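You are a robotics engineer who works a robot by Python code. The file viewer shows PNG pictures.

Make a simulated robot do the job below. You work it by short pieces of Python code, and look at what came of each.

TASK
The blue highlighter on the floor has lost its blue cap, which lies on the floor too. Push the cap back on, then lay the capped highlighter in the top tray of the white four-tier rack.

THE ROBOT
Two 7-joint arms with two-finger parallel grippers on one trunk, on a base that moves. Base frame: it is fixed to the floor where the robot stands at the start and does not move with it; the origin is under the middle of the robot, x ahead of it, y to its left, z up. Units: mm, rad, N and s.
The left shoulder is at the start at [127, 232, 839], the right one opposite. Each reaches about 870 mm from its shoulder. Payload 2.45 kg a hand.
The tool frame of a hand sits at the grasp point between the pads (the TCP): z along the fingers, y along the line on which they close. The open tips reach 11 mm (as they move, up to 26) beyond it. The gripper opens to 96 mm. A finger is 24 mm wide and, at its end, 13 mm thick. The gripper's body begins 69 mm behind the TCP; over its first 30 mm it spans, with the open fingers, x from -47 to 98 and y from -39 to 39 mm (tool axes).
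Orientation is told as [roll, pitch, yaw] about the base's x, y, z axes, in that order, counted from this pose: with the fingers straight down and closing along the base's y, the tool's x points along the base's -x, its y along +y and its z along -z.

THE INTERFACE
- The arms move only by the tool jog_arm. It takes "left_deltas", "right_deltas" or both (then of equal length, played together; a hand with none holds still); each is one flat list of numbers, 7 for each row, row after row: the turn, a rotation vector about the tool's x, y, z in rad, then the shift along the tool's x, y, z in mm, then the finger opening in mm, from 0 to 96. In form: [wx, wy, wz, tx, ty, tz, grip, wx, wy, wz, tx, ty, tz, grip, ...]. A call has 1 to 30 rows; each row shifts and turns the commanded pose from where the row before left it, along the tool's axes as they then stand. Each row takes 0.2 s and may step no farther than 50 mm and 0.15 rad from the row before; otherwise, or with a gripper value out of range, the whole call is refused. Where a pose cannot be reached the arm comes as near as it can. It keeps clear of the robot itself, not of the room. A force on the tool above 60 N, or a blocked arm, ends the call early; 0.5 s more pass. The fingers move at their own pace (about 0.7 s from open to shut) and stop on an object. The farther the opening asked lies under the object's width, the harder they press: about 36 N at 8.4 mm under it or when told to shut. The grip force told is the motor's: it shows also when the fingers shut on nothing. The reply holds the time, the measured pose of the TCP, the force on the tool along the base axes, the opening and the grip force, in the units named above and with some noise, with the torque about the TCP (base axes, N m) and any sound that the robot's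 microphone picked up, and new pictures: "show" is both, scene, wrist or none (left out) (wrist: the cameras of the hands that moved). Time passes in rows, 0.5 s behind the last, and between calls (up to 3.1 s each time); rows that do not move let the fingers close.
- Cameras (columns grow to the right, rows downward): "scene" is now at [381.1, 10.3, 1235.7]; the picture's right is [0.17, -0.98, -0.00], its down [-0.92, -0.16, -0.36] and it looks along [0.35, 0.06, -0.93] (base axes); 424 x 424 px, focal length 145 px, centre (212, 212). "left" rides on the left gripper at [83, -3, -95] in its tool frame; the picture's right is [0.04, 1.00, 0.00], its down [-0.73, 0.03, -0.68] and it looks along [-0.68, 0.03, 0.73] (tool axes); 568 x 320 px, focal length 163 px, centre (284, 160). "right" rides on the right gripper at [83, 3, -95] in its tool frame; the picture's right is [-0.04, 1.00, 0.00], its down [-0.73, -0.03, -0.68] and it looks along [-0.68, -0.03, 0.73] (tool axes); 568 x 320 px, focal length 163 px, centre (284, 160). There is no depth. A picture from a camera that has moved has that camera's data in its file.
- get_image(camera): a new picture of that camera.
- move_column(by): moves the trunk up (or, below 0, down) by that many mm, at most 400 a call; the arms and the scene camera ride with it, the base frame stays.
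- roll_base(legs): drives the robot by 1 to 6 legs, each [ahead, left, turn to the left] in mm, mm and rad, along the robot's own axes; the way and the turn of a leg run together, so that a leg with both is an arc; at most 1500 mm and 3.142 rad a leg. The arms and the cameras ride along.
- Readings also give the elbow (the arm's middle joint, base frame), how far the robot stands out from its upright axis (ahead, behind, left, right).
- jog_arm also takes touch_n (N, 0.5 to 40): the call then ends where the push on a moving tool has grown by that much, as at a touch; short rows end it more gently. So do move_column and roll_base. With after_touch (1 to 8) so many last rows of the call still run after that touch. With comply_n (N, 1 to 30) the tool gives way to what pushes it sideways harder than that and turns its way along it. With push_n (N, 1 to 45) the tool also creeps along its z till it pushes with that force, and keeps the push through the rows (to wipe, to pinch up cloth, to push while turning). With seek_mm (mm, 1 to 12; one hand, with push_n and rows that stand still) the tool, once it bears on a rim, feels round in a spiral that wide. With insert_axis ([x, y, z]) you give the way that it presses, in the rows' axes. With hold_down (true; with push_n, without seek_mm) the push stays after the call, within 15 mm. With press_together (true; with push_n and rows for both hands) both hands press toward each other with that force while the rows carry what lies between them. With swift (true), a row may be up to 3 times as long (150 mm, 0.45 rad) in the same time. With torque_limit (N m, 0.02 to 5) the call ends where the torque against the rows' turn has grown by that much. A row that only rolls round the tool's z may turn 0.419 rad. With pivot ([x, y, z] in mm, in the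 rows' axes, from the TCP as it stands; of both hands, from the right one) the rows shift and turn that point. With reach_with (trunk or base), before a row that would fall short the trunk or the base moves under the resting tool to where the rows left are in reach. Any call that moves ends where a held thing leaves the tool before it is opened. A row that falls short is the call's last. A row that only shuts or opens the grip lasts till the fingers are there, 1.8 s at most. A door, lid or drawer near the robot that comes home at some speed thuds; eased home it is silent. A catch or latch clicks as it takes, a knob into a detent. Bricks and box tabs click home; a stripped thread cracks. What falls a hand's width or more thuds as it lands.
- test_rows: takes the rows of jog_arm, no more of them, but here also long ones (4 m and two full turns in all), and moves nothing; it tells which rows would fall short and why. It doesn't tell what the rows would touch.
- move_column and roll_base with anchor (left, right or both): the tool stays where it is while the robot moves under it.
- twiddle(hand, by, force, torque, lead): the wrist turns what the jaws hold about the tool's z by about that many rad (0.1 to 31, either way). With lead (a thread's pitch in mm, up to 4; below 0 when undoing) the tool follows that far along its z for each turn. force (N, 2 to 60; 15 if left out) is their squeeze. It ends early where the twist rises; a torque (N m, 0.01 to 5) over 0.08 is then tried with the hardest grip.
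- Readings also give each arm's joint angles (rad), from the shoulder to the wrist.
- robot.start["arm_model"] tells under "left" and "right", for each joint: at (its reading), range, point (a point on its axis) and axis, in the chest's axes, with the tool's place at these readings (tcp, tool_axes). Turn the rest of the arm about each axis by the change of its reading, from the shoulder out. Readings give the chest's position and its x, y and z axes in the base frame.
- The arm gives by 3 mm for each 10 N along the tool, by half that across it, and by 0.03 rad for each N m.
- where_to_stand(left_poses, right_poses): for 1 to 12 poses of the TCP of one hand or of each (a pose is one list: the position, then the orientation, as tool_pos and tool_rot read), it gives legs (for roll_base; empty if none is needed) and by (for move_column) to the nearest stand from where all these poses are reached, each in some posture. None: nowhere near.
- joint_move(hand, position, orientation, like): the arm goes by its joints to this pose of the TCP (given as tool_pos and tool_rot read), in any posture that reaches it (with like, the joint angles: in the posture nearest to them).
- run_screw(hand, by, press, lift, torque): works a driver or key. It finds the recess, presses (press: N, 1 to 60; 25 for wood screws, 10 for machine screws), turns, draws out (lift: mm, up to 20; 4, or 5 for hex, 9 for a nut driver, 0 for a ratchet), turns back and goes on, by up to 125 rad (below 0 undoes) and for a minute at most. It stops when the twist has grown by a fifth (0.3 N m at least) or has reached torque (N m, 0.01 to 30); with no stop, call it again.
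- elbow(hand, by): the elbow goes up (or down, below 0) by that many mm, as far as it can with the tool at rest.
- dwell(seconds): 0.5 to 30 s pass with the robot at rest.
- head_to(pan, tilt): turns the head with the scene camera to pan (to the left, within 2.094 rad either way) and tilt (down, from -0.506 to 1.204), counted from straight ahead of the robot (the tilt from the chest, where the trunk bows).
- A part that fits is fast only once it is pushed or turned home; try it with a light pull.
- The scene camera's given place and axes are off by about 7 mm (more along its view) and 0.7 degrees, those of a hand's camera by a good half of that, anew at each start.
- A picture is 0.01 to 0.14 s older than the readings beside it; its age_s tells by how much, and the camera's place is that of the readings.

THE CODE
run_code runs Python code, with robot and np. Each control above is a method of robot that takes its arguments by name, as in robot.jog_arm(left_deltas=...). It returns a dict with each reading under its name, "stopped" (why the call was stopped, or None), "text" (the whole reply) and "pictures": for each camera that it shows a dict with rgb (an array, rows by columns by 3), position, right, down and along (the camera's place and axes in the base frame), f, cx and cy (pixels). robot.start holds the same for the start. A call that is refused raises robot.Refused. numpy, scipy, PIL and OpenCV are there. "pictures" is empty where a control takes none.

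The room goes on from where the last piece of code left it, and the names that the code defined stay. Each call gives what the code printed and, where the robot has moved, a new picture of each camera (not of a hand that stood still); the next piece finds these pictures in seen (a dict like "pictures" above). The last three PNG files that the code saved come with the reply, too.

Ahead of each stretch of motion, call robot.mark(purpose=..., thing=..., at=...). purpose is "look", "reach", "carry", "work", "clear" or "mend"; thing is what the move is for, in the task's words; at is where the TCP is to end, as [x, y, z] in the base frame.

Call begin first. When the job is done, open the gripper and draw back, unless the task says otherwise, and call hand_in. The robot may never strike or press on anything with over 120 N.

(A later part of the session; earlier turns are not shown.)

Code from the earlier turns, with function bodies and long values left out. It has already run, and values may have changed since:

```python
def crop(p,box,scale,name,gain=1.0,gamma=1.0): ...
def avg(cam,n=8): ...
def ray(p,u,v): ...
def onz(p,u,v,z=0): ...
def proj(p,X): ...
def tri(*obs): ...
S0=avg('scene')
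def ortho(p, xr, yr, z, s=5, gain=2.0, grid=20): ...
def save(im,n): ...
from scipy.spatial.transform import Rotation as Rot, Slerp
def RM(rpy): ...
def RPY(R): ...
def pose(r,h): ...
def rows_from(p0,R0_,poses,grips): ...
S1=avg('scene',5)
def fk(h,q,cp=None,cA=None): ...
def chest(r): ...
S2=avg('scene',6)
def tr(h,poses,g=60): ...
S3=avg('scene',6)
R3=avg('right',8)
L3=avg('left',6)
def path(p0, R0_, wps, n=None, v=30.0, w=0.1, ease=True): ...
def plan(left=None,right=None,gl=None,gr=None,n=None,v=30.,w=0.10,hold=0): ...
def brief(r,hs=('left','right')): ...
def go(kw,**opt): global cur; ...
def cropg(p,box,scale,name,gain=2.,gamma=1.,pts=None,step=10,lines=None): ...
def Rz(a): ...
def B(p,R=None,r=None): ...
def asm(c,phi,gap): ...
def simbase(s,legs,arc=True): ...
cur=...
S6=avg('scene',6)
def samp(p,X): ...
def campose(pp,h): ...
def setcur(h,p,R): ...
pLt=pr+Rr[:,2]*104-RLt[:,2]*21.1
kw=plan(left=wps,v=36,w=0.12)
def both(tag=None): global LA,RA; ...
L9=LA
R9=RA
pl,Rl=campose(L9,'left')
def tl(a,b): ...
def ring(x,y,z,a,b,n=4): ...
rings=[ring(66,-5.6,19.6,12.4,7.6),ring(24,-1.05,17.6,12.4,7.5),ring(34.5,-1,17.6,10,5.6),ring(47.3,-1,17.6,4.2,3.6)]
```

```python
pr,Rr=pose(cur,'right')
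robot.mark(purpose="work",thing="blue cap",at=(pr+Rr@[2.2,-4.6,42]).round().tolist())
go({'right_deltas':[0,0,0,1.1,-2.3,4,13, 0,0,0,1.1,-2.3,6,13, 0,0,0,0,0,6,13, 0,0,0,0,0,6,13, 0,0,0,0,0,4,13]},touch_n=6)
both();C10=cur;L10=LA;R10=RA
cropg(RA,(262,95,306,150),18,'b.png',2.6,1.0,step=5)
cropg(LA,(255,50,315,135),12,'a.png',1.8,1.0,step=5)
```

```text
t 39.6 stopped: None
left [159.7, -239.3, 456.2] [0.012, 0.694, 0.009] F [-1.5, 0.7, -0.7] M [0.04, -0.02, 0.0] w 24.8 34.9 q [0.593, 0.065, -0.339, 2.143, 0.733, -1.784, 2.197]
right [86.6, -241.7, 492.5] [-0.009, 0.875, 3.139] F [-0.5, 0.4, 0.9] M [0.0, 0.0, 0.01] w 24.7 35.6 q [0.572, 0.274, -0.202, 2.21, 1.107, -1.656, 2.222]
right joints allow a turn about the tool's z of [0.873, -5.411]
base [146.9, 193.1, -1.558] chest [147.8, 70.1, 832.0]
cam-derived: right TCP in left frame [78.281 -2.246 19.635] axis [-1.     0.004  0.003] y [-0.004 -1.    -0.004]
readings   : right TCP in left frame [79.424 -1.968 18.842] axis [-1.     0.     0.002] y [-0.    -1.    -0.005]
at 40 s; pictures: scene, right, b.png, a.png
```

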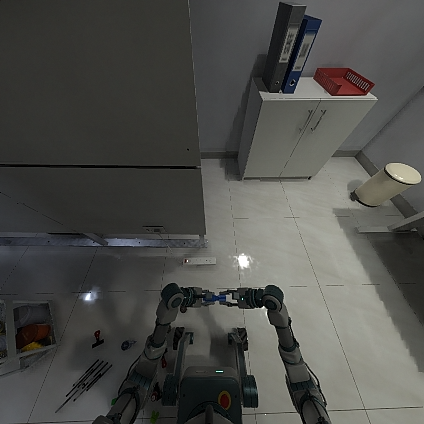

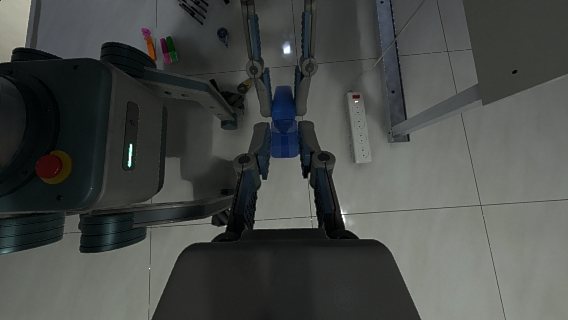

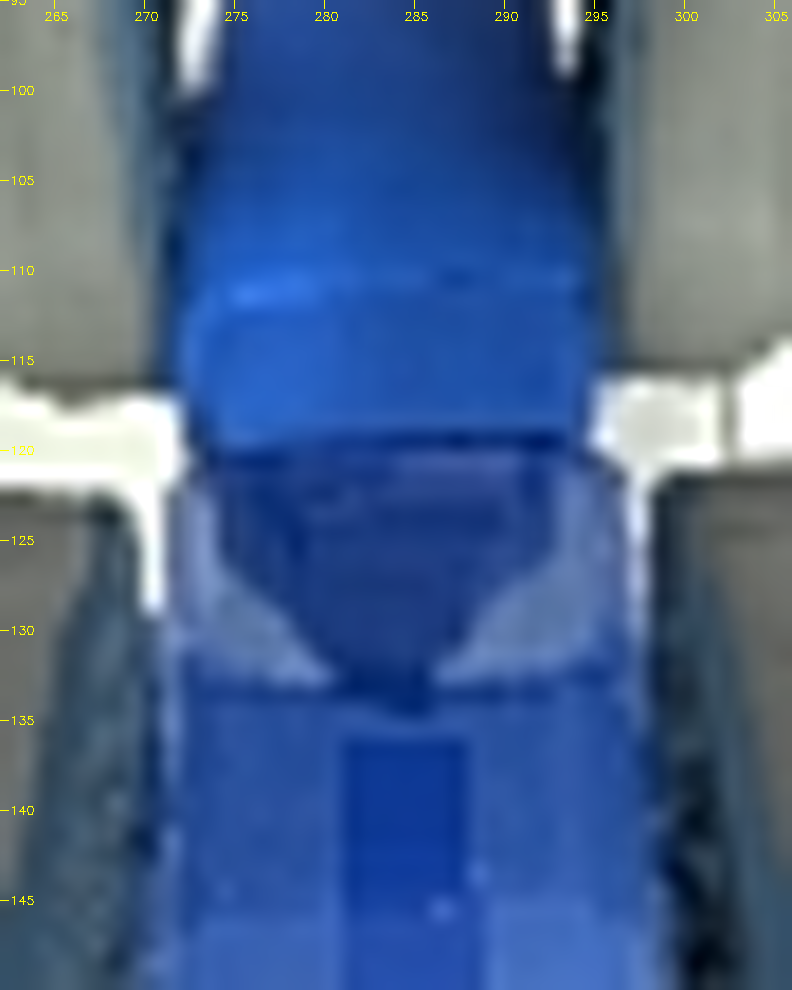

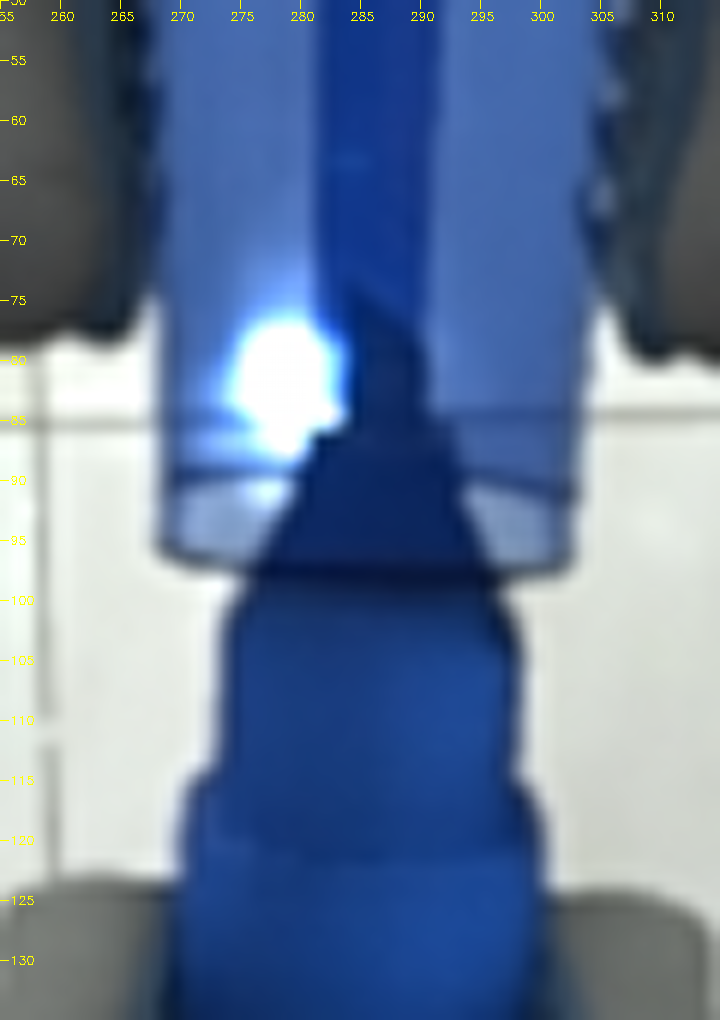

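```python
def tl(a,b):
    pl,Rl=campose(LA,'left')
    X,e=tri((LA,*a),(RA,*b));return Rl.T@(X-pl),e
print('mouth top',tl((285.5,98.8),(284.1,119.4)))
print('mouth bot',tl((286,89.3),(284.4,133.8)))
print('shoulder top',tl((285.2,121.7),(283.2,109.9)))
print('fingertips',tl((284.5,123.5),(283.2,116.5)))
print(np.round(RA['rgb'][104:122,279:289,2].mean(1),1))
print(np.round(R9['rgb'][94:105,276:284,2].mean(1),1))
```

```text
mouth top (array([40.388, -1.988, 11.532]), [0.9, 0.9])
mouth bot (array([41.324, -1.671, 26.466]), [0.9, 0.9])
shoulder top (array([24.125, -1.258, 10.202]), [0.7, 0.7])
fingertips (array([16.066, -1.075, 21.539]), [0.4, 0.4])
[58.4 59.7 62.4 64.5 66.3 68.6 69.9 67.7 65.9 66.4 67.2 67.8 67.8 68.
 67.  51.1 57.9 53.3]
[65.7 68.4 69.6 69.3 71.8 68.2 74.5 76.8 78.  79.5 80.8]
at 40 s; pictures: none, as the robot has not moved
```

```python
go({'right_deltas':[0,0,0,0.9,-0.4,2,13, 0,0,0,0.4,-0.2,3,13]+[0,0,0,0,0,3,13]*4+[0,0,0,0,0,0,13]*2},touch_n=12)
both();C11=cur
cropg(RA,(262,95,306,150),18,'b.png',2.6,1.0,step=5)
cropg(LA,(255,60,315,145),12,'a.png',2.0,1.0,step=5)
```

```text
t 41.4 stopped: None
left [159.9, -239.0, 456.5] [0.012, 0.694, 0.007] F [1.0, 1.0, 0.3] M [0.01, 0.02, -0.02] w 24.8 34.4 q [0.593, 0.065, -0.337, 2.145, 0.735, -1.785, 2.196]
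right [101.3, -237.7, 481.0] [-0.01, 0.873, 3.136] F [-0.8, -1.3, -0.2] M [-0.06, 0.04, -0.03] w 24.7 35.5 q [0.564, 0.253, -0.241, 2.194, 1.061, -1.628, 2.213]
left_mean force [0.7, 1.28, 0.59]
right_mean force [-1.02, -0.99, -0.98]
right joints allow a turn about the tool's z of [1.047, -5.411]
base [146.9, 193.1, -1.558] chest [147.9, 70.1, 832.0]
cam-derived: right TCP in left frame [61.166 -1.525 18.01 ] axis [-1.     0.003  0.005] y [-0.003 -1.    -0.004]
readings   : right TCP in left frame [60.708  1.486 18.661] axis [-1.     0.     0.004] y [-0.    -1.    -0.004]
at 41 s; pictures: scene, right, b.png, a.png
```

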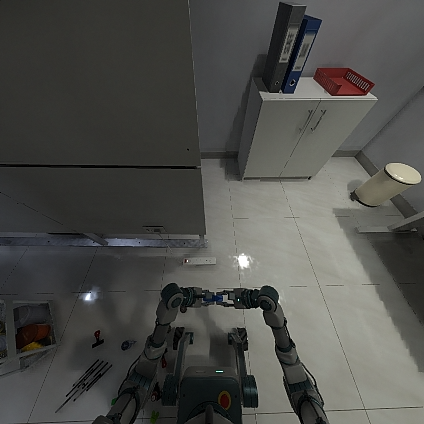

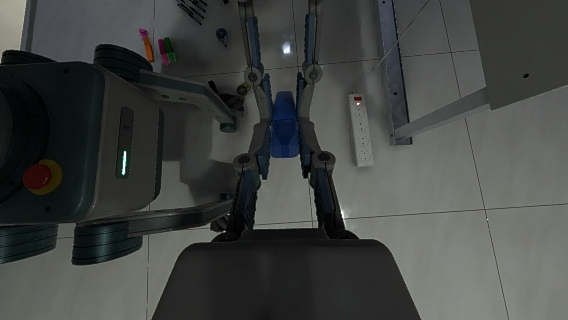

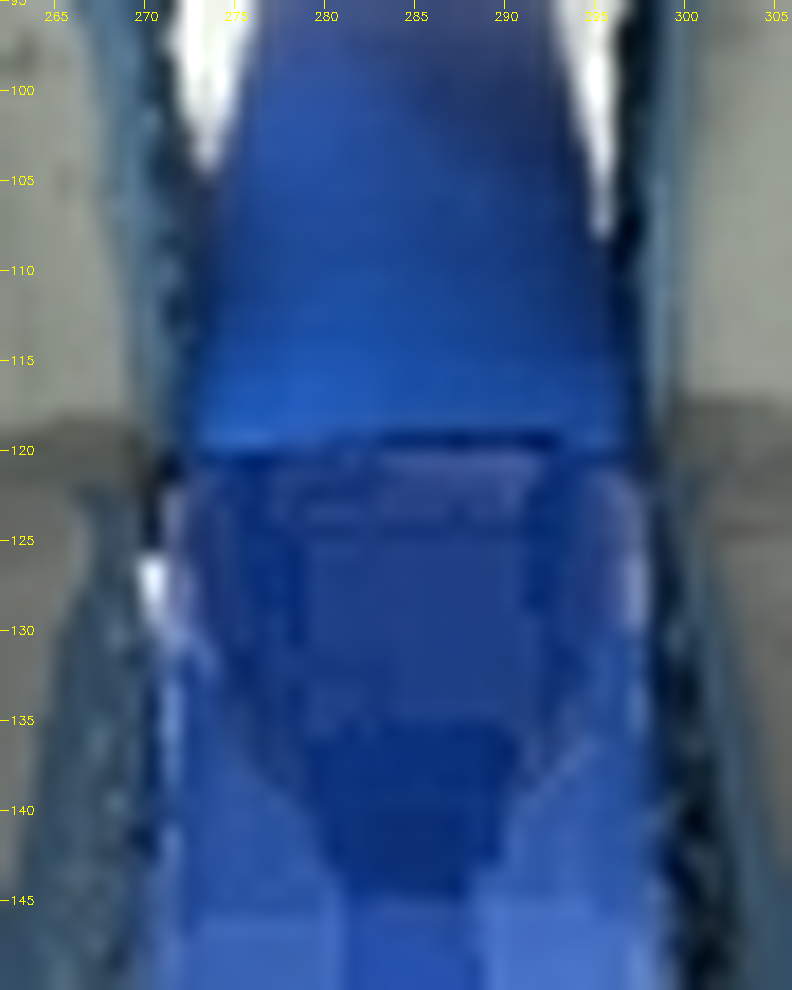

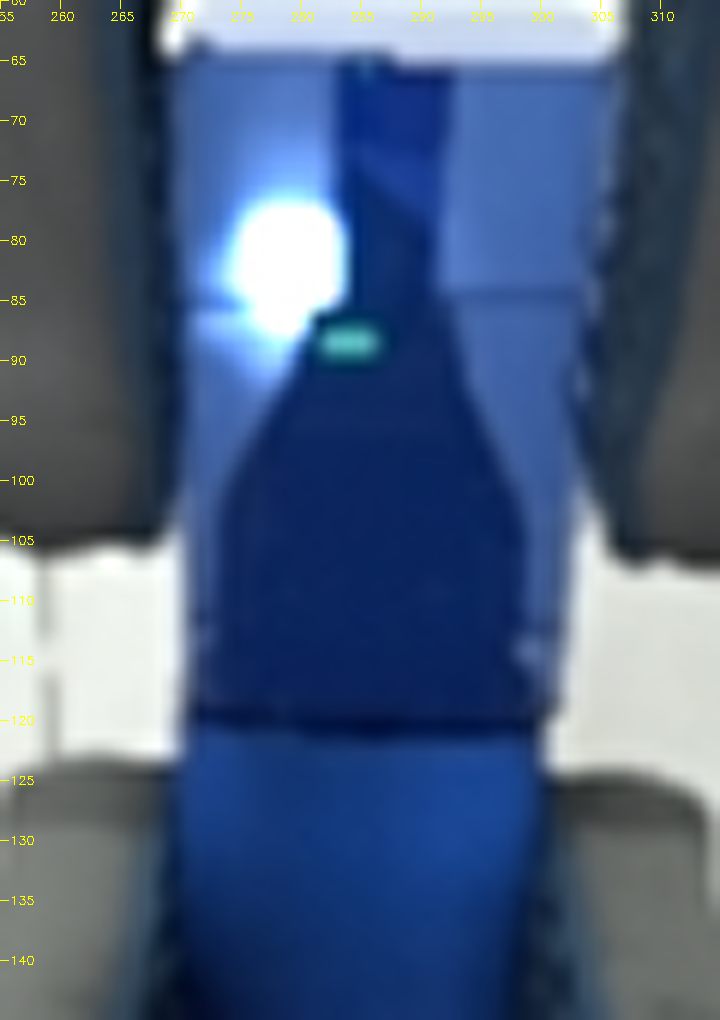

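```python
print([l for l in cur['text'].split('\n') if 'sound' in l.lower() or 'click' in l.lower() or 'heard' in l.lower()])
go({'right_deltas':[0,0,0,0,0,0,13]*8},push_n=20)
print(cur['text'])
both();C12=cur
cropg(RA,(262,95,306,150),18,'b.png',2.6,1.0,step=5)
cropg(LA,(255,60,315,145),12,'a.png',2.0,1.0,step=5)
```

```text
[]
t 43.1 stopped: None
left [165.9, -240.7, 454.5] [0.015, 0.68, 0.012] F [15.1, 1.1, -10.2] M [-0.03, -0.14, -0.04] w 24.8 35.1 q [0.592, 0.073, -0.333, 2.142, 0.73, -1.789, 2.192]
right [107.7, -239.6, 477.9] [-0.007, 0.875, 3.138] F [-15.1, -2.0, 10.3] M [0.03, -0.07, 0.01] w 24.7 35.3 q [0.56, 0.244, -0.255, 2.178, 1.044, -1.614, 2.203]
left_mean force [11.52, 0.81, -6.92]
right_mean force [-11.5, -0.89, 6.91]
right joints allow a turn about the tool's z of [1.047, -5.585]
heard snap
base [146.9, 193.1, -1.558] chest [148.0, 70.1, 832.0]
time_s: 43.1
left_tool_pos: [165.9, -240.7, 454.5]
left_tool_rot: [0.015, 0.68, 0.012]
left_wrist_force: [15.1, 1.1, -10.2]
left_mean force: [11.52, 0.81, -6.92]
left_moment: [-0.03, -0.14, -0.04]
left_gripper_width: 24.8
left_grip_force: 35.1
left_joint angles: [0.592, 0.073, -0.333, 2.142, 0.73, -1.789, 2.192]
left_elbow: [395.3, 28.6, 480.0]
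right_tool_pos: [107.7, -239.6, 477.9]
right_tool_rot: [-0.007, 0.875, 3.138]
right_wrist_force: [-15.1, -2.0, 10.3]
right_mean force: [-11.5, -0.89, 6.91]
right_moment: [0.03, -0.07, 0.01]
right_gripper_width: 24.7
right_grip_force: 35.3
right_joint angles: [0.56, 0.244, -0.255, 2.178, 1.044, -1.614, 2.203]
right_elbow: [-159.5, 33.7, 487.4]
right joints allow a turn about the tool's z of: [1.047, -5.585]
trunk travel left (down, up): [0.0, 567.0]
robot x, y, heading: [146.9, 193.1, -1.558]
stands out: [496.0, 310.0, 311.0, 373.0]
chest position: [148.0, 70.1, 832.0]
chest axes: [[0.01, -0.8281, -0.5605], [0.9999, 0.0118, 0.0004], [0.0063, -0.5604, 0.8282]]
head pan, tilt: [0.002, 1.002]
heard: snap
cam-derived: right TCP in left frame [60.68   0.562 17.311] axis [-1.    -0.002  0.016] y [ 0.002 -1.    -0.008]
readings   : right TCP in left frame [59.955  1.522 18.415] axis [-1.    -0.005  0.016] y [ 0.005 -1.    -0.005]
at 43 s; pictures: scene, right, left, b.png, a.png
```

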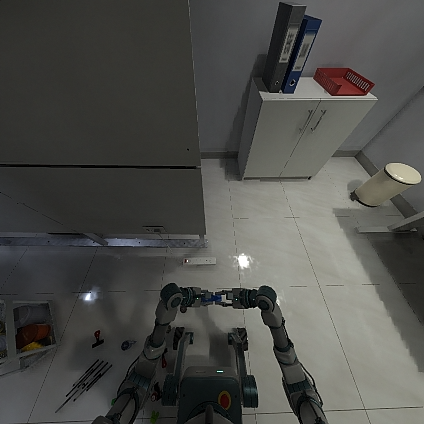

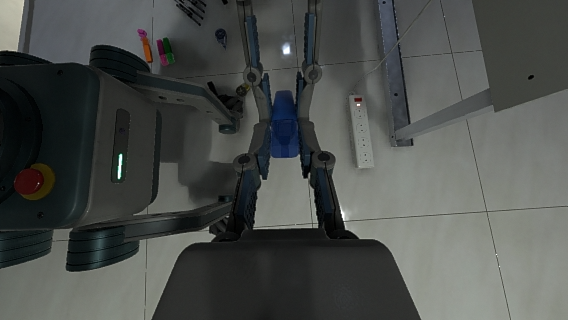

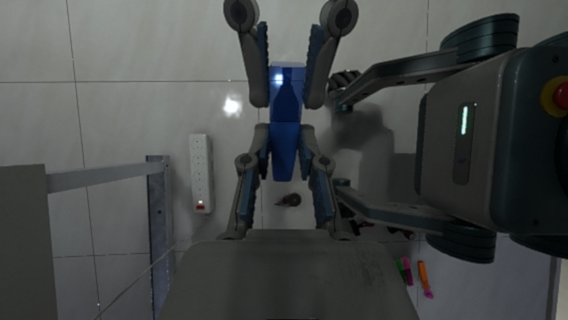

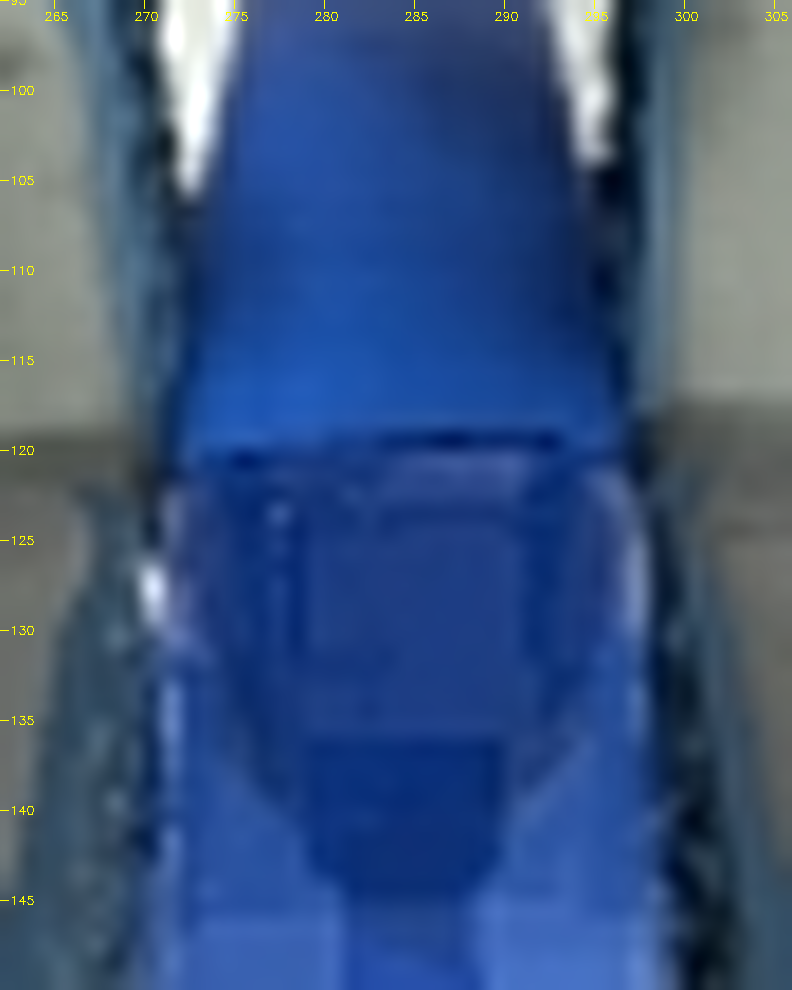

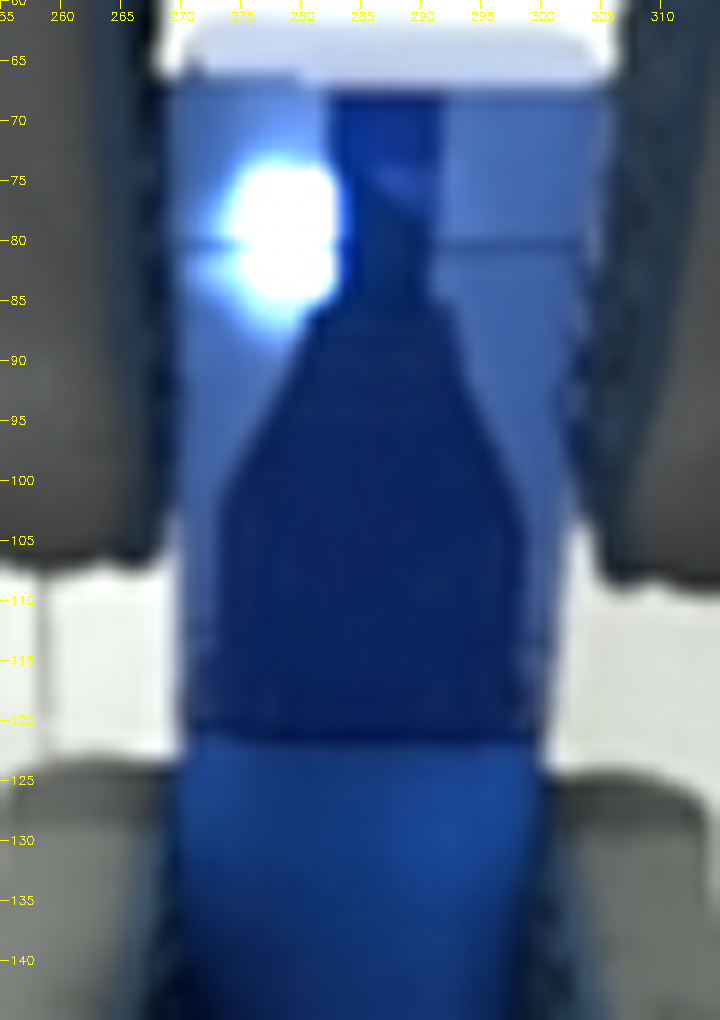

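```python
cur=robot.dwell(seconds=0.5);brief(cur)
pr,Rr=pose(cur,'right')
print(Rr.T@np.array(cur.get('right_mean force',cur['right_wrist_force'])))
```

```text
t 43.7 stopped: None
left [165.9, -240.6, 454.5] [0.015, 0.68, 0.012] F [14.6, 0.9, -9.4] M [-0.03, -0.13, -0.08] w 24.8 35.1 q [0.592, 0.073, -0.333, 2.142, 0.73, -1.789, 2.192]
right [107.7, -239.6, 477.8] [-0.007, 0.875, 3.138] F [-15.3, -1.5, 9.6] M [0.0, -0.03, 0.02] w 24.7 35.1 q [0.56, 0.244, -0.255, 2.178, 1.044, -1.614, 2.203]
left_mean force [15.18, 1.14, -9.52]
right_mean force [-15.87, -0.8, 9.54]
base [146.9, 193.1, -1.558] chest [148.0, 70.1, 832.0]
[ -2.848   0.729 -18.299]
at 44 s; pictures: scene
```

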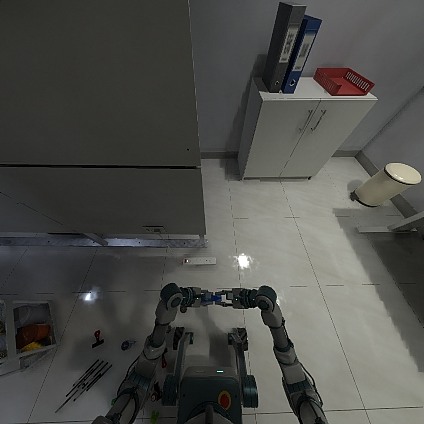

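```python
robot.mark(purpose="work",thing="blue cap",at=(pr-Rr[:,2]*7).round().tolist())
def fz():
    pr,Rr=pose(cur,'right');f=Rr.T@np.array(cur.get('right_mean force',cur['right_wrist_force']));print('F tool',f);return f[2]
go({'right_deltas':[0,0,0,0,0,-2.5,13]*3+[0,0,0,0,0,0,13]*3})
f1=fz()
if f1<2:
    k=7.5/max(f1+18.3,5);d=min((3.2-f1)*k,6);print('more',d)
    go({'right_deltas':[0,0,0,0,0,-d/2,13]*2+[0,0,0,0,0,0,13]*3});fz()
both()
cropg(LA,(255,60,315,145),12,'a.png',2.0,1.0,step=5)
```

```text
t 44.9 stopped: None
left [164.0, -238.8, 456.8] [0.013, 0.69, 0.011] F [8.1, 1.1, -3.3] M [0.0, -0.02, -0.06] w 24.8 35.0 q [0.593, 0.068, -0.333, 2.143, 0.735, -1.787, 2.196]
right [106.0, -239.2, 480.5] [-0.008, 0.873, 3.138] F [-7.9, -0.6, 3.5] M [0.0, 0.06, -0.01] w 24.7 35.2 q [0.564, 0.25, -0.25, 2.185, 1.051, -1.621, 2.21]
left_mean force [7.91, 0.72, -3.37]
right_mean force [-8.05, -1.18, 2.65]
right joints allow a turn about the tool's z of [1.047, -5.411]
base [146.9, 193.1, -1.558] chest [147.9, 70.1, 832.0]
F tool [-3.139  1.146 -7.877]
more 6
t 46.0 stopped: None
left [160.6, -238.9, 458.1] [0.011, 0.697, 0.006] F [1.2, 2.5, 0.6] M [0.02, 0.05, -0.08] w 24.8 34.7 q [0.593, 0.066, -0.337, 2.145, 0.737, -1.785, 2.197]
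right [103.1, -238.8, 482.0] [-0.007, 0.871, 3.138] F [-1.7, -2.6, -3.1] M [-0.09, 0.09, -0.06] w 24.7 35.3 q [0.564, 0.253, -0.244, 2.192, 1.056, -1.627, 2.213]
left_mean force [1.18, 2.47, 1.46]
right_mean force [-1.26, -1.94, -1.47]
right joints allow a turn about the tool's z of [1.047, -5.411]
base [146.9, 193.1, -1.558] chest [147.9, 70.1, 832.0]
F tool [-1.932  1.944 -0.025]
cam-derived: right TCP in left frame [60.18   0.774 18.374] axis [-1.     0.002  0.002] y [-0.002 -1.    -0.01 ]
readings   : right TCP in left frame [59.43   0.241 18.587] axis [-1.    -0.     0.003] y [ 0.    -1.    -0.005]
at 46 s; pictures: scene, right, left, a.png
```

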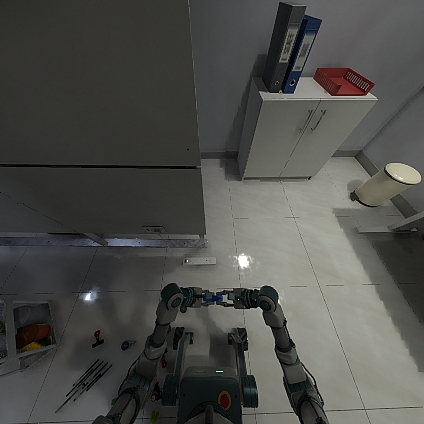

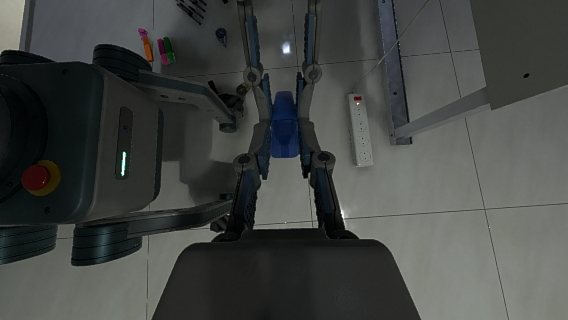

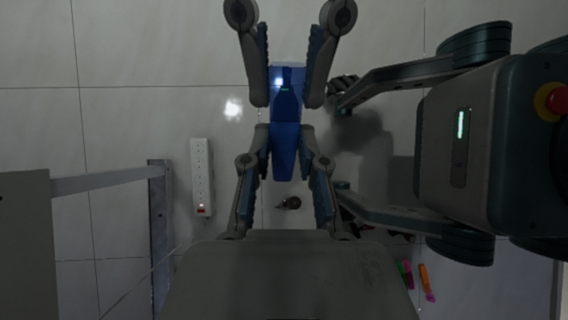

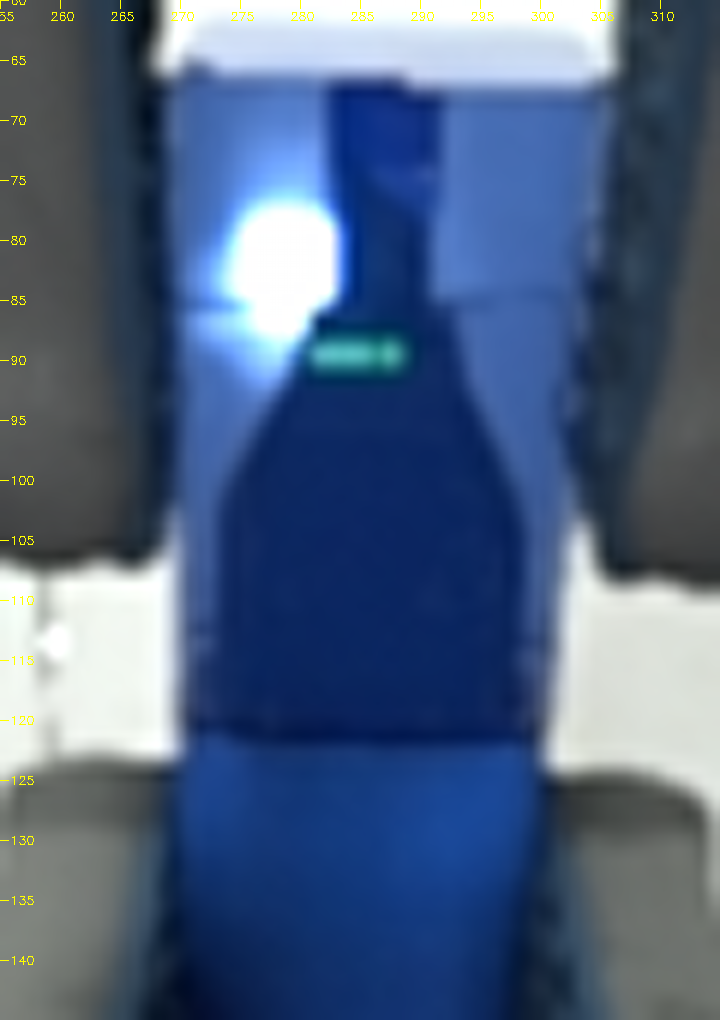

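```python
go({'right_deltas':[0,0,0,-0.5,0.5,-1.15,13]*2+[0,0,0,0,0,0,13]*3});fz()
both();L13=LA
cropg(LA,(255,60,315,145),12,'a.png',2.0,1.0,step=5)
cropg(S3,(210,110,300,180),12,'b.png',2.0,1.0,step=10)
cropg(S2,(180,102,260,162),13,'c.png',2.0,1.0,step=10)
```

```text
t 47.1 stopped: None
left [161.0, -239.6, 457.2] [0.014, 0.696, 0.011] F [-2.7, 0.7, 2.0] M [0.0, 0.04, 0.02] w 24.8 35.1 q [0.593, 0.063, -0.339, 2.143, 0.735, -1.784, 2.199]
right [101.8, -240.0, 481.9] [-0.008, 0.871, 3.14] F [2.7, 0.1, -3.2] M [-0.01, 0.01, -0.04] w 24.7 34.5 q [0.565, 0.255, -0.241, 2.189, 1.063, -1.627, 2.21]
left_mean force [-2.35, 0.01, 2.21]
right_mean force [2.1, 0.22, -2.47]
right joints allow a turn about the tool's z of [1.047, -5.411]
base [146.9, 193.1, -1.558] chest [147.9, 70.1, 832.0]
F tool [-0.537 -0.198  3.199]
cam-derived: right TCP in left frame [60.218 -1.382 17.848] axis [-1.    -0.     0.002] y [ 0.    -1.    -0.005]
readings   : right TCP in left frame [61.268 -0.015 19.003] axis [-1.    -0.002  0.004] y [ 0.002 -1.    -0.006]
at 47 s; pictures: scene, a.png, b.png, c.png
```

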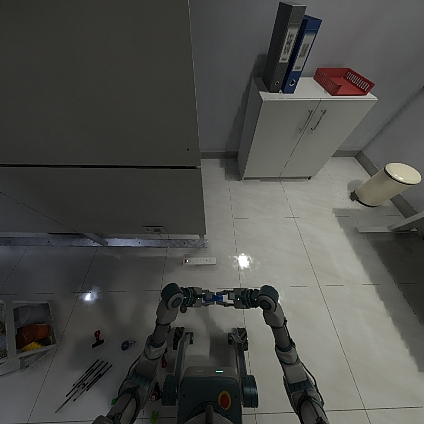

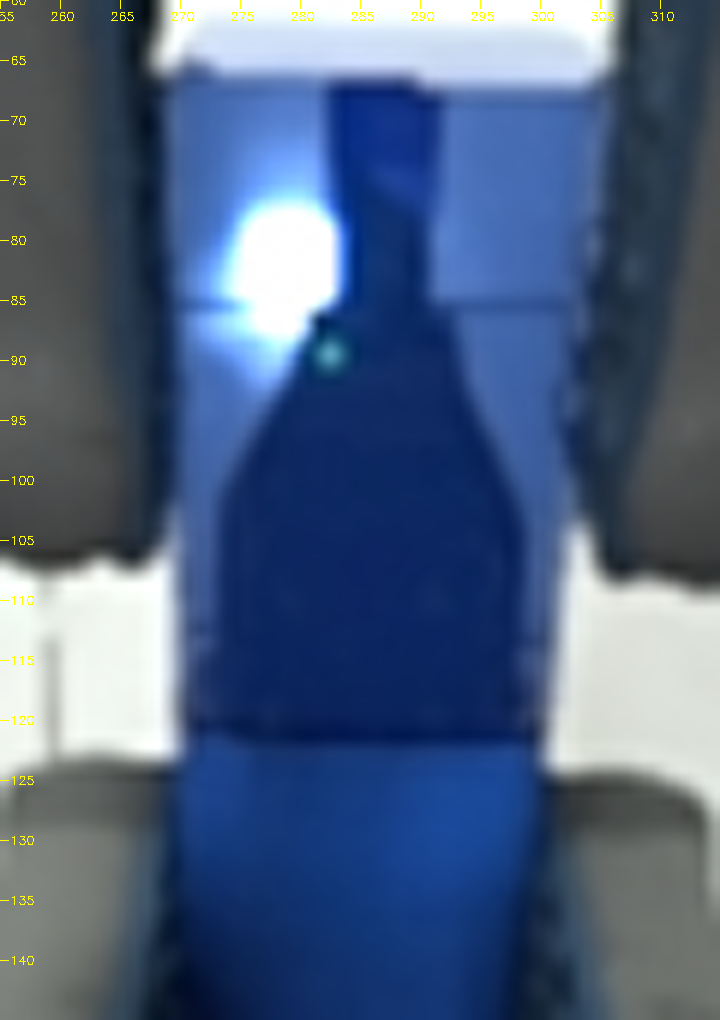

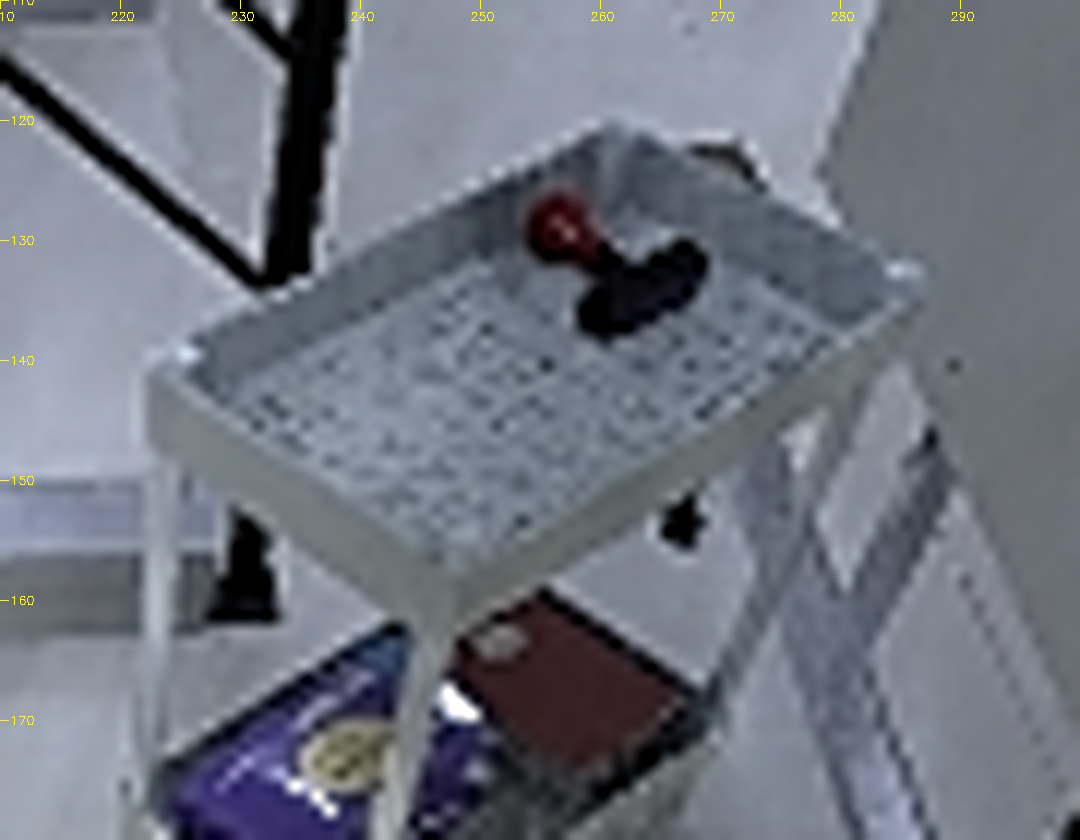

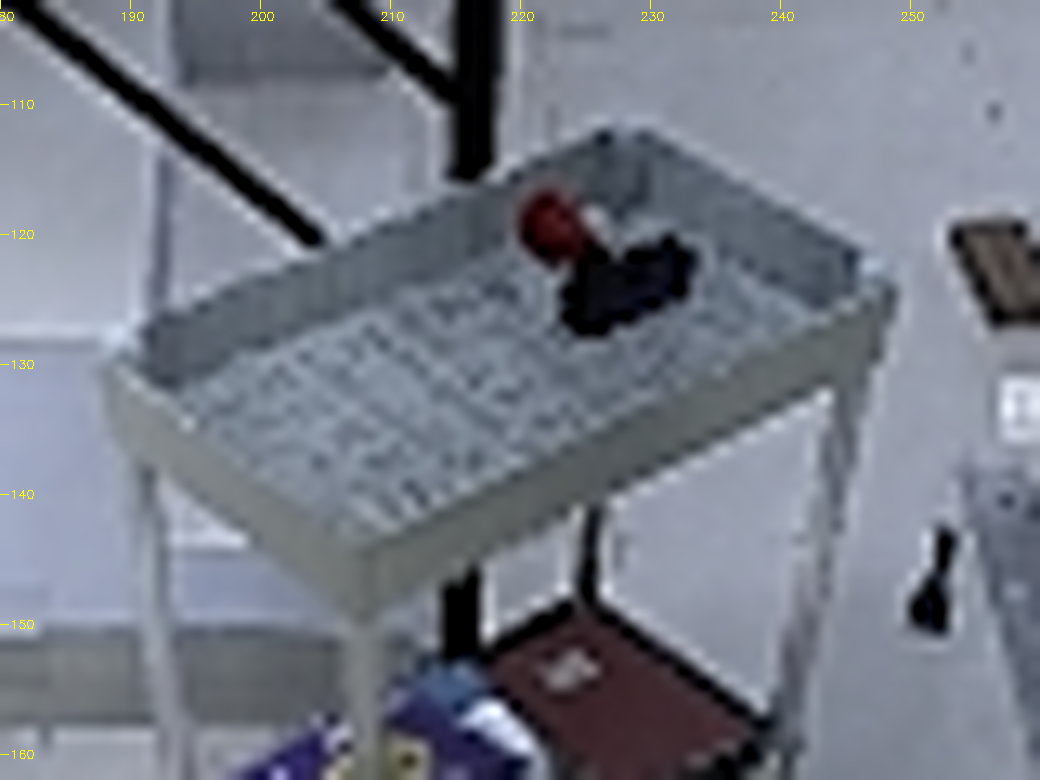

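```python
from scipy.optimize import least_squares
def corr(p,x):
    q=dict(p);A=np.c_[p['right'],p['down'],p['along']];A2=A@Rot.from_rotvec(x[:3]).as_matrix()
    q['right'],q['down'],q['along']=A2.T;q['position']=p['position']+A@x[3:6];return q
# floor features (ortho readings at z=10): tape A hub, tape B hub, stamp handle, green clip
F={'S2':(S2,[(354,-170),(446,-57),(434,108),(451,306)]),'S1':(S1,[(328,-168),(419,-56),(411,108),(428,307)]),'S3':(S3,[(353,-168),(445,-55),(433,107),(451,307)]),'S6':(S6,[(350,-192),(441,-80),(431,85),(447,281)])}
PX={k:[proj(p,[a,b,10]) for a,b in f] for k,(p,f) in F.items()}
def res(x):
    X=np.array([[onz(corr(F[k][0],x),*uv,10)[:2] for uv in PX[k]] for k in F])
    return np.r_[((X-X.mean(0))/1.5).ravel(),x[:3]/0.008,x[3:]/5]
XS=least_squares(res,np.zeros(6),x_scale=[.01]*3+[5]*3).x;print(XS,np.abs(res(XS)).max())
print([onz(corr(S2,XS),*uv,10).round() for uv in PX['S2']])
s0,s2,s3=[corr(p,XS) for p in(S0,S2,S3)]
for n,a,b,c in [('near',(235.7,104.3),(208,144.3),(247,158.3)),('left',(216.7,82.5),(188,130),(222.3,140.5)),('far',(265.7,64),(228,111.5),(261.3,120)),('right',(288,82),(249,123.3),(286.8,133.5)),('nearbot',(235,111),(207.7,149.5),(246,164))]:
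    print(n,tri((s0,*a),(s2,*b),(s3,*c)))
cropg(L3,(80,170,240,320),6,'a.png',3,0.8,step=20)
cropg(R3,(240,190,330,235),11,'b.png',3,0.8,step=10)
cropg(S6,(0,290,80,385),10,'c.png',3,0.8,step=10)
```

```text
[-0.01  -0.002 -0.009  3.    -0.522 -2.049] 1.2078860580797615
[array([ 343., -178.,   10.]), array([434., -64.,  10.]), array([421., 102.,  10.]), array([436., 300.,  10.])]
near (array([1116.948,   26.476,  766.172]), [1.9, 2.5, 1.0])
left (array([1251.123,  143.319,  770.739]), [2.5, 3.2, 0.9])
far (array([1440.675,  -92.885,  782.334]), [1.8, 1.6, 1.2])
right (array([1309.125, -211.595,  778.659]), [0.7, 0.9, 0.2])
nearbot (array([1107.697,   26.787,  740.784]), [0.6, 2.5, 1.9])
at 47 s; pictures: a.png, b.png, c.png
```

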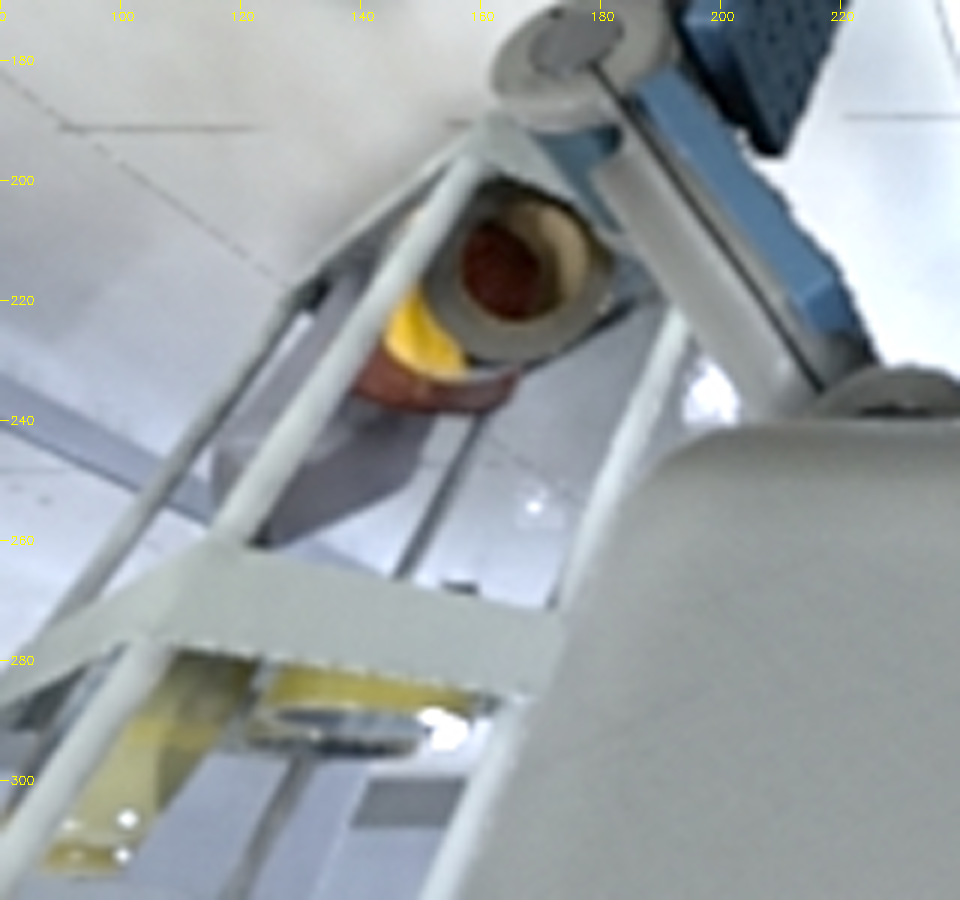

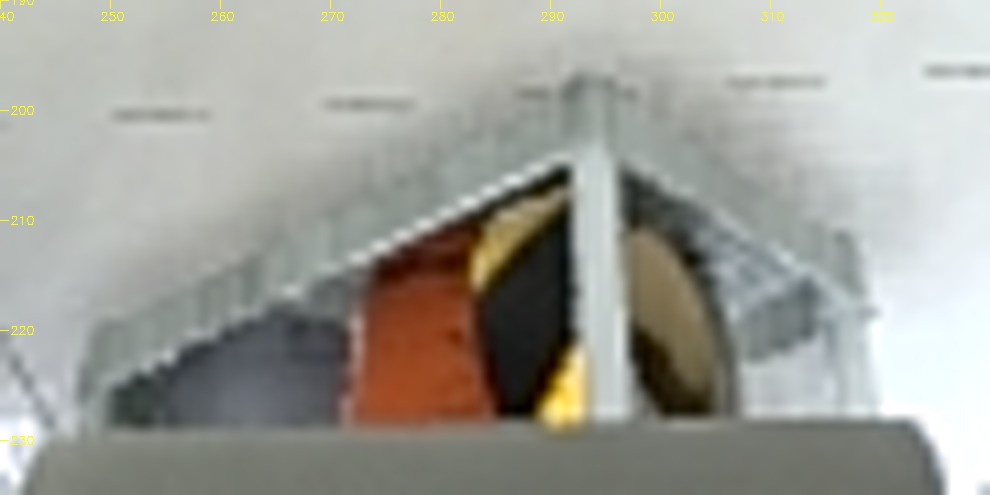

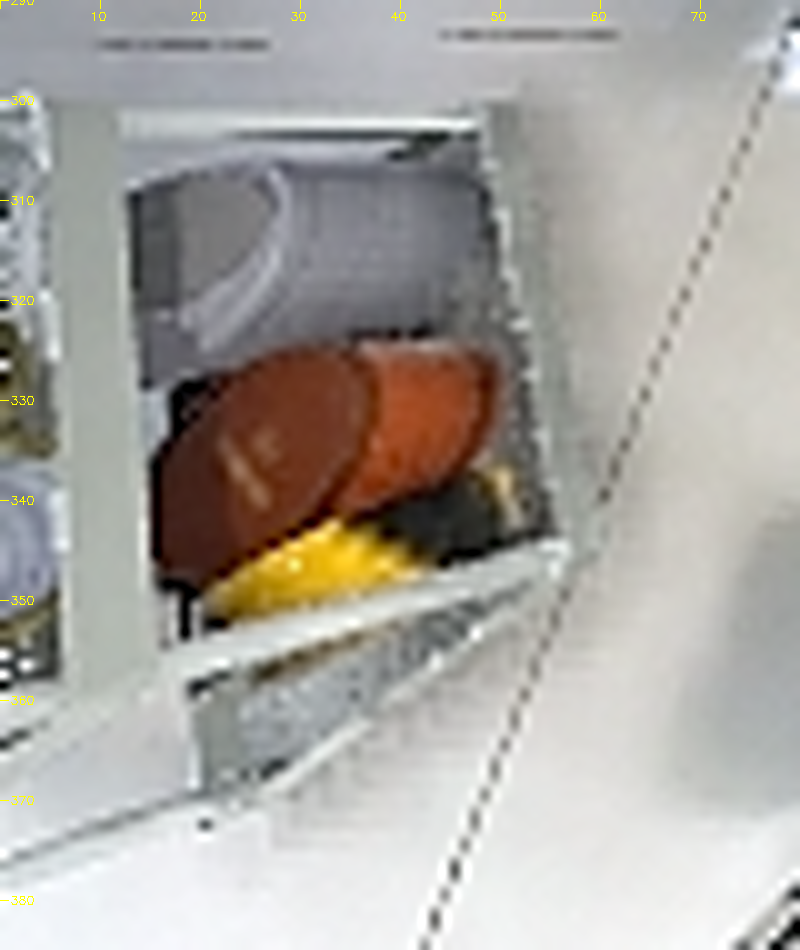

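```python
print('post foot',tri((R3,293.3,196.7),(L3,162.5,189.3),(s6:=corr(S6,XS),60.3,344)))
print('rim1',tri((R3,293.7,203),(L3,158,196),(s6,56.5,345.5)))
print('tray2 bot',tri((L3,113,260.5),(s6,15.5,357.7)),'top',tri((L3,103.5,275.5),(s6,6,360.5)))
def placeR(lean,sgn,az=-0.09):
    d=np.array([np.cos(az),np.sin(az),0]);z=d*np.sin(lean)+np.array([0,0,-np.cos(lean)]);x=sgn*np.array([-d[1],d[0],0])
    return np.c_[x,np.cross(z,x),z]
pl,Rl=pose(cur,'left')
off=np.array([20,16,80])
for sgn in(1,-1):
  for lean in(0.58,0.62,0.66,0.70):
    Rp=placeR(lean,sgn);pp=np.array([1188,16,754])-Rp[:,2]*21-off
    sl=Slerp([0,1],Rot.from_matrix([Rl,Rp]))
    print(sgn,lean,tr('left',[(pl-Rl[:,0]*80,Rl),([620,-330,660],sl(0.45).as_matrix()),([950,-170,770],sl(0.85).as_matrix()),(pp+[-15,0,65],Rp),(pp,Rp)],13)[:170])
```

```text
post foot (array([1105.68 ,   24.854,   -4.987]), [5.5, 4.3, 1.3])
rim1 (array([1102.547,   25.985,   27.377]), [4.6, 5.3, 0.8])
tray2 bot (array([1098.846,   27.612,  249.972]), [0.8, 0.8]) top (array([1101.091,   28.274,  284.994]), [0.0, 0.0])
1 0.58 left hand would fall short: row 3, 5 (row 3: joint 1, 6 at its end (1 is at the shoulder); short by 168.0 mm and 0.349 rad; no clear posture reaches the last pose from he
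1 0.62 left hand would fall short: row 3 (row 3: joint 1, 6 at its end (1 is at the shoulder); short by 168.0 mm and 0.349 rad; another posture of the arm reaches the last pose;
1 0.66 left hand would fall short: row 3 (row 3: joint 1, 6 at its end (1 is at the shoulder); short by 177.0 mm and 0.384 rad; another posture of the arm reaches the last pose;
1 0.7 left hand would fall short: row 3 (row 3: joint 1, 6 at its end (1 is at the shoulder); short by 180.0 mm and 0.384 rad; another posture of the arm reaches the last pose;
-1 0.58 left hand would fall short: row 5 (row 5: the arm is stretched; short by 23.0 mm and 0.0 rad; no clear posture reaches the last pose from here; it does with the base 71.0
-1 0.62 every row is in reach
-1 0.66 every row is in reach
-1 0.7 every row is in reach
at 47 s; pictures: scene
```

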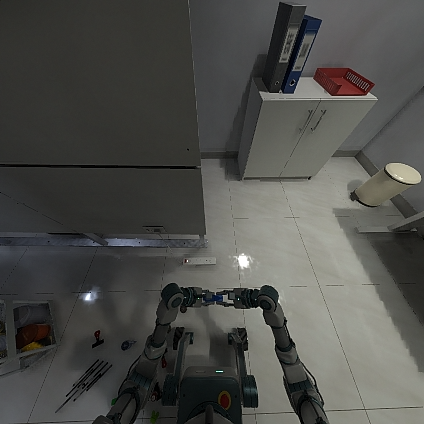

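```python
pr,Rr=pose(cur,'right')
robot.mark(purpose="clear",thing="blue cap",at=(pr-Rr[:,2]*100).round().tolist())
go({'right_deltas':[0,0,0,0,0,1.5,55, 0,0,0,0,0,0,55, 0,0,0,0,0,0,55, 0,0,0,0,0,0,55, 0,0,0,0,0,-12,55, 0,0,0,0,0,-25,55, 0,0,0,0,0,-28,55, 0,0,0,0,0,-25,55, 0,0,0,0,0,-12,55]})
L14=avg('left',6)
cropg(L14,(245,50,325,195),7,'a.png',2.0,1.0,step=10)
if cur['stopped'] is None:
    robot.mark(purpose="carry",thing="capped highlighter",at=[1175,18,787])
    cur=robot.move_column(by=100);brief(cur)
    cur=robot.head_to(pan=1.35,tilt=0.9);brief(cur)
S7=corr(avg('scene',6),XS)
save(ortho(S7,(200,720),(-320,520),10,1.3,1.7,50),'b.png')
save(ortho(S7,(1050,1500),(-260,200),785,2,1.7,50),'c.png')
```

```text
t 49.9 stopped: None
left [161.3, -239.5, 456.7] [0.013, 0.694, 0.009] F [0.1, -0.4, -0.3] M [-0.01, 0.04, -0.02] w 24.8 35.0 q [0.593, 0.065, -0.339, 2.145, 0.733, -1.784, 2.197]
right [23.1, -239.8, 546.1] [-0.009, 0.874, 3.138] F [-0.2, 0.2, -0.5] M [-0.03, -0.02, -0.02] w 54.4 0.1 q [0.623, 0.466, -0.07, 2.295, 1.363, -1.686, 2.323]
right joints allow a turn about the tool's z of [0.698, -5.236]
base [146.9, 193.1, -1.558] chest [147.5, 70.0, 831.8]
t 51.7 stopped: None
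left [159.4, -239.9, 557.2] [0.012, 0.696, 0.009] F [0.5, -0.2, 0.1] M [0.02, 0.0, -0.05] w 24.8 35.3 q [0.442, -0.037, -0.251, 2.012, 0.684, -1.831, 2.087]
right [23.8, -239.3, 645.1] [-0.013, 0.877, 3.138] F [0.1, 0.3, 0.0] M [0.01, 0.03, 0.0] w 54.4 0.1 q [0.567, 0.702, -0.307, 2.157, 1.485, -1.412, 2.321]
base [146.8, 193.2, -1.558] chest [146.7, 110.1, 932.1]
t 53.6 stopped: None
left [160.1, -239.7, 557.0] [0.009, 0.697, 0.005] F [-0.2, 1.0, -0.3] M [-0.03, 0.01, 0.01] w 24.8 35.0 q [0.44, -0.035, -0.251, 2.016, 0.684, -1.833, 2.087]
right [24.7, -240.7, 647.4] [-0.009, 0.874, -3.14] F [1.1, -0.4, -0.1] M [-0.04, 0.0, 0.08] w 54.4 0.0 q [0.569, 0.702, -0.305, 2.159, 1.485, -1.414, 2.321]
base [146.9, 193.1, -1.558] chest [146.8, 110.5, 932.3]
at 54 s; pictures: scene, right, left, a.png, b.png, c.png
```

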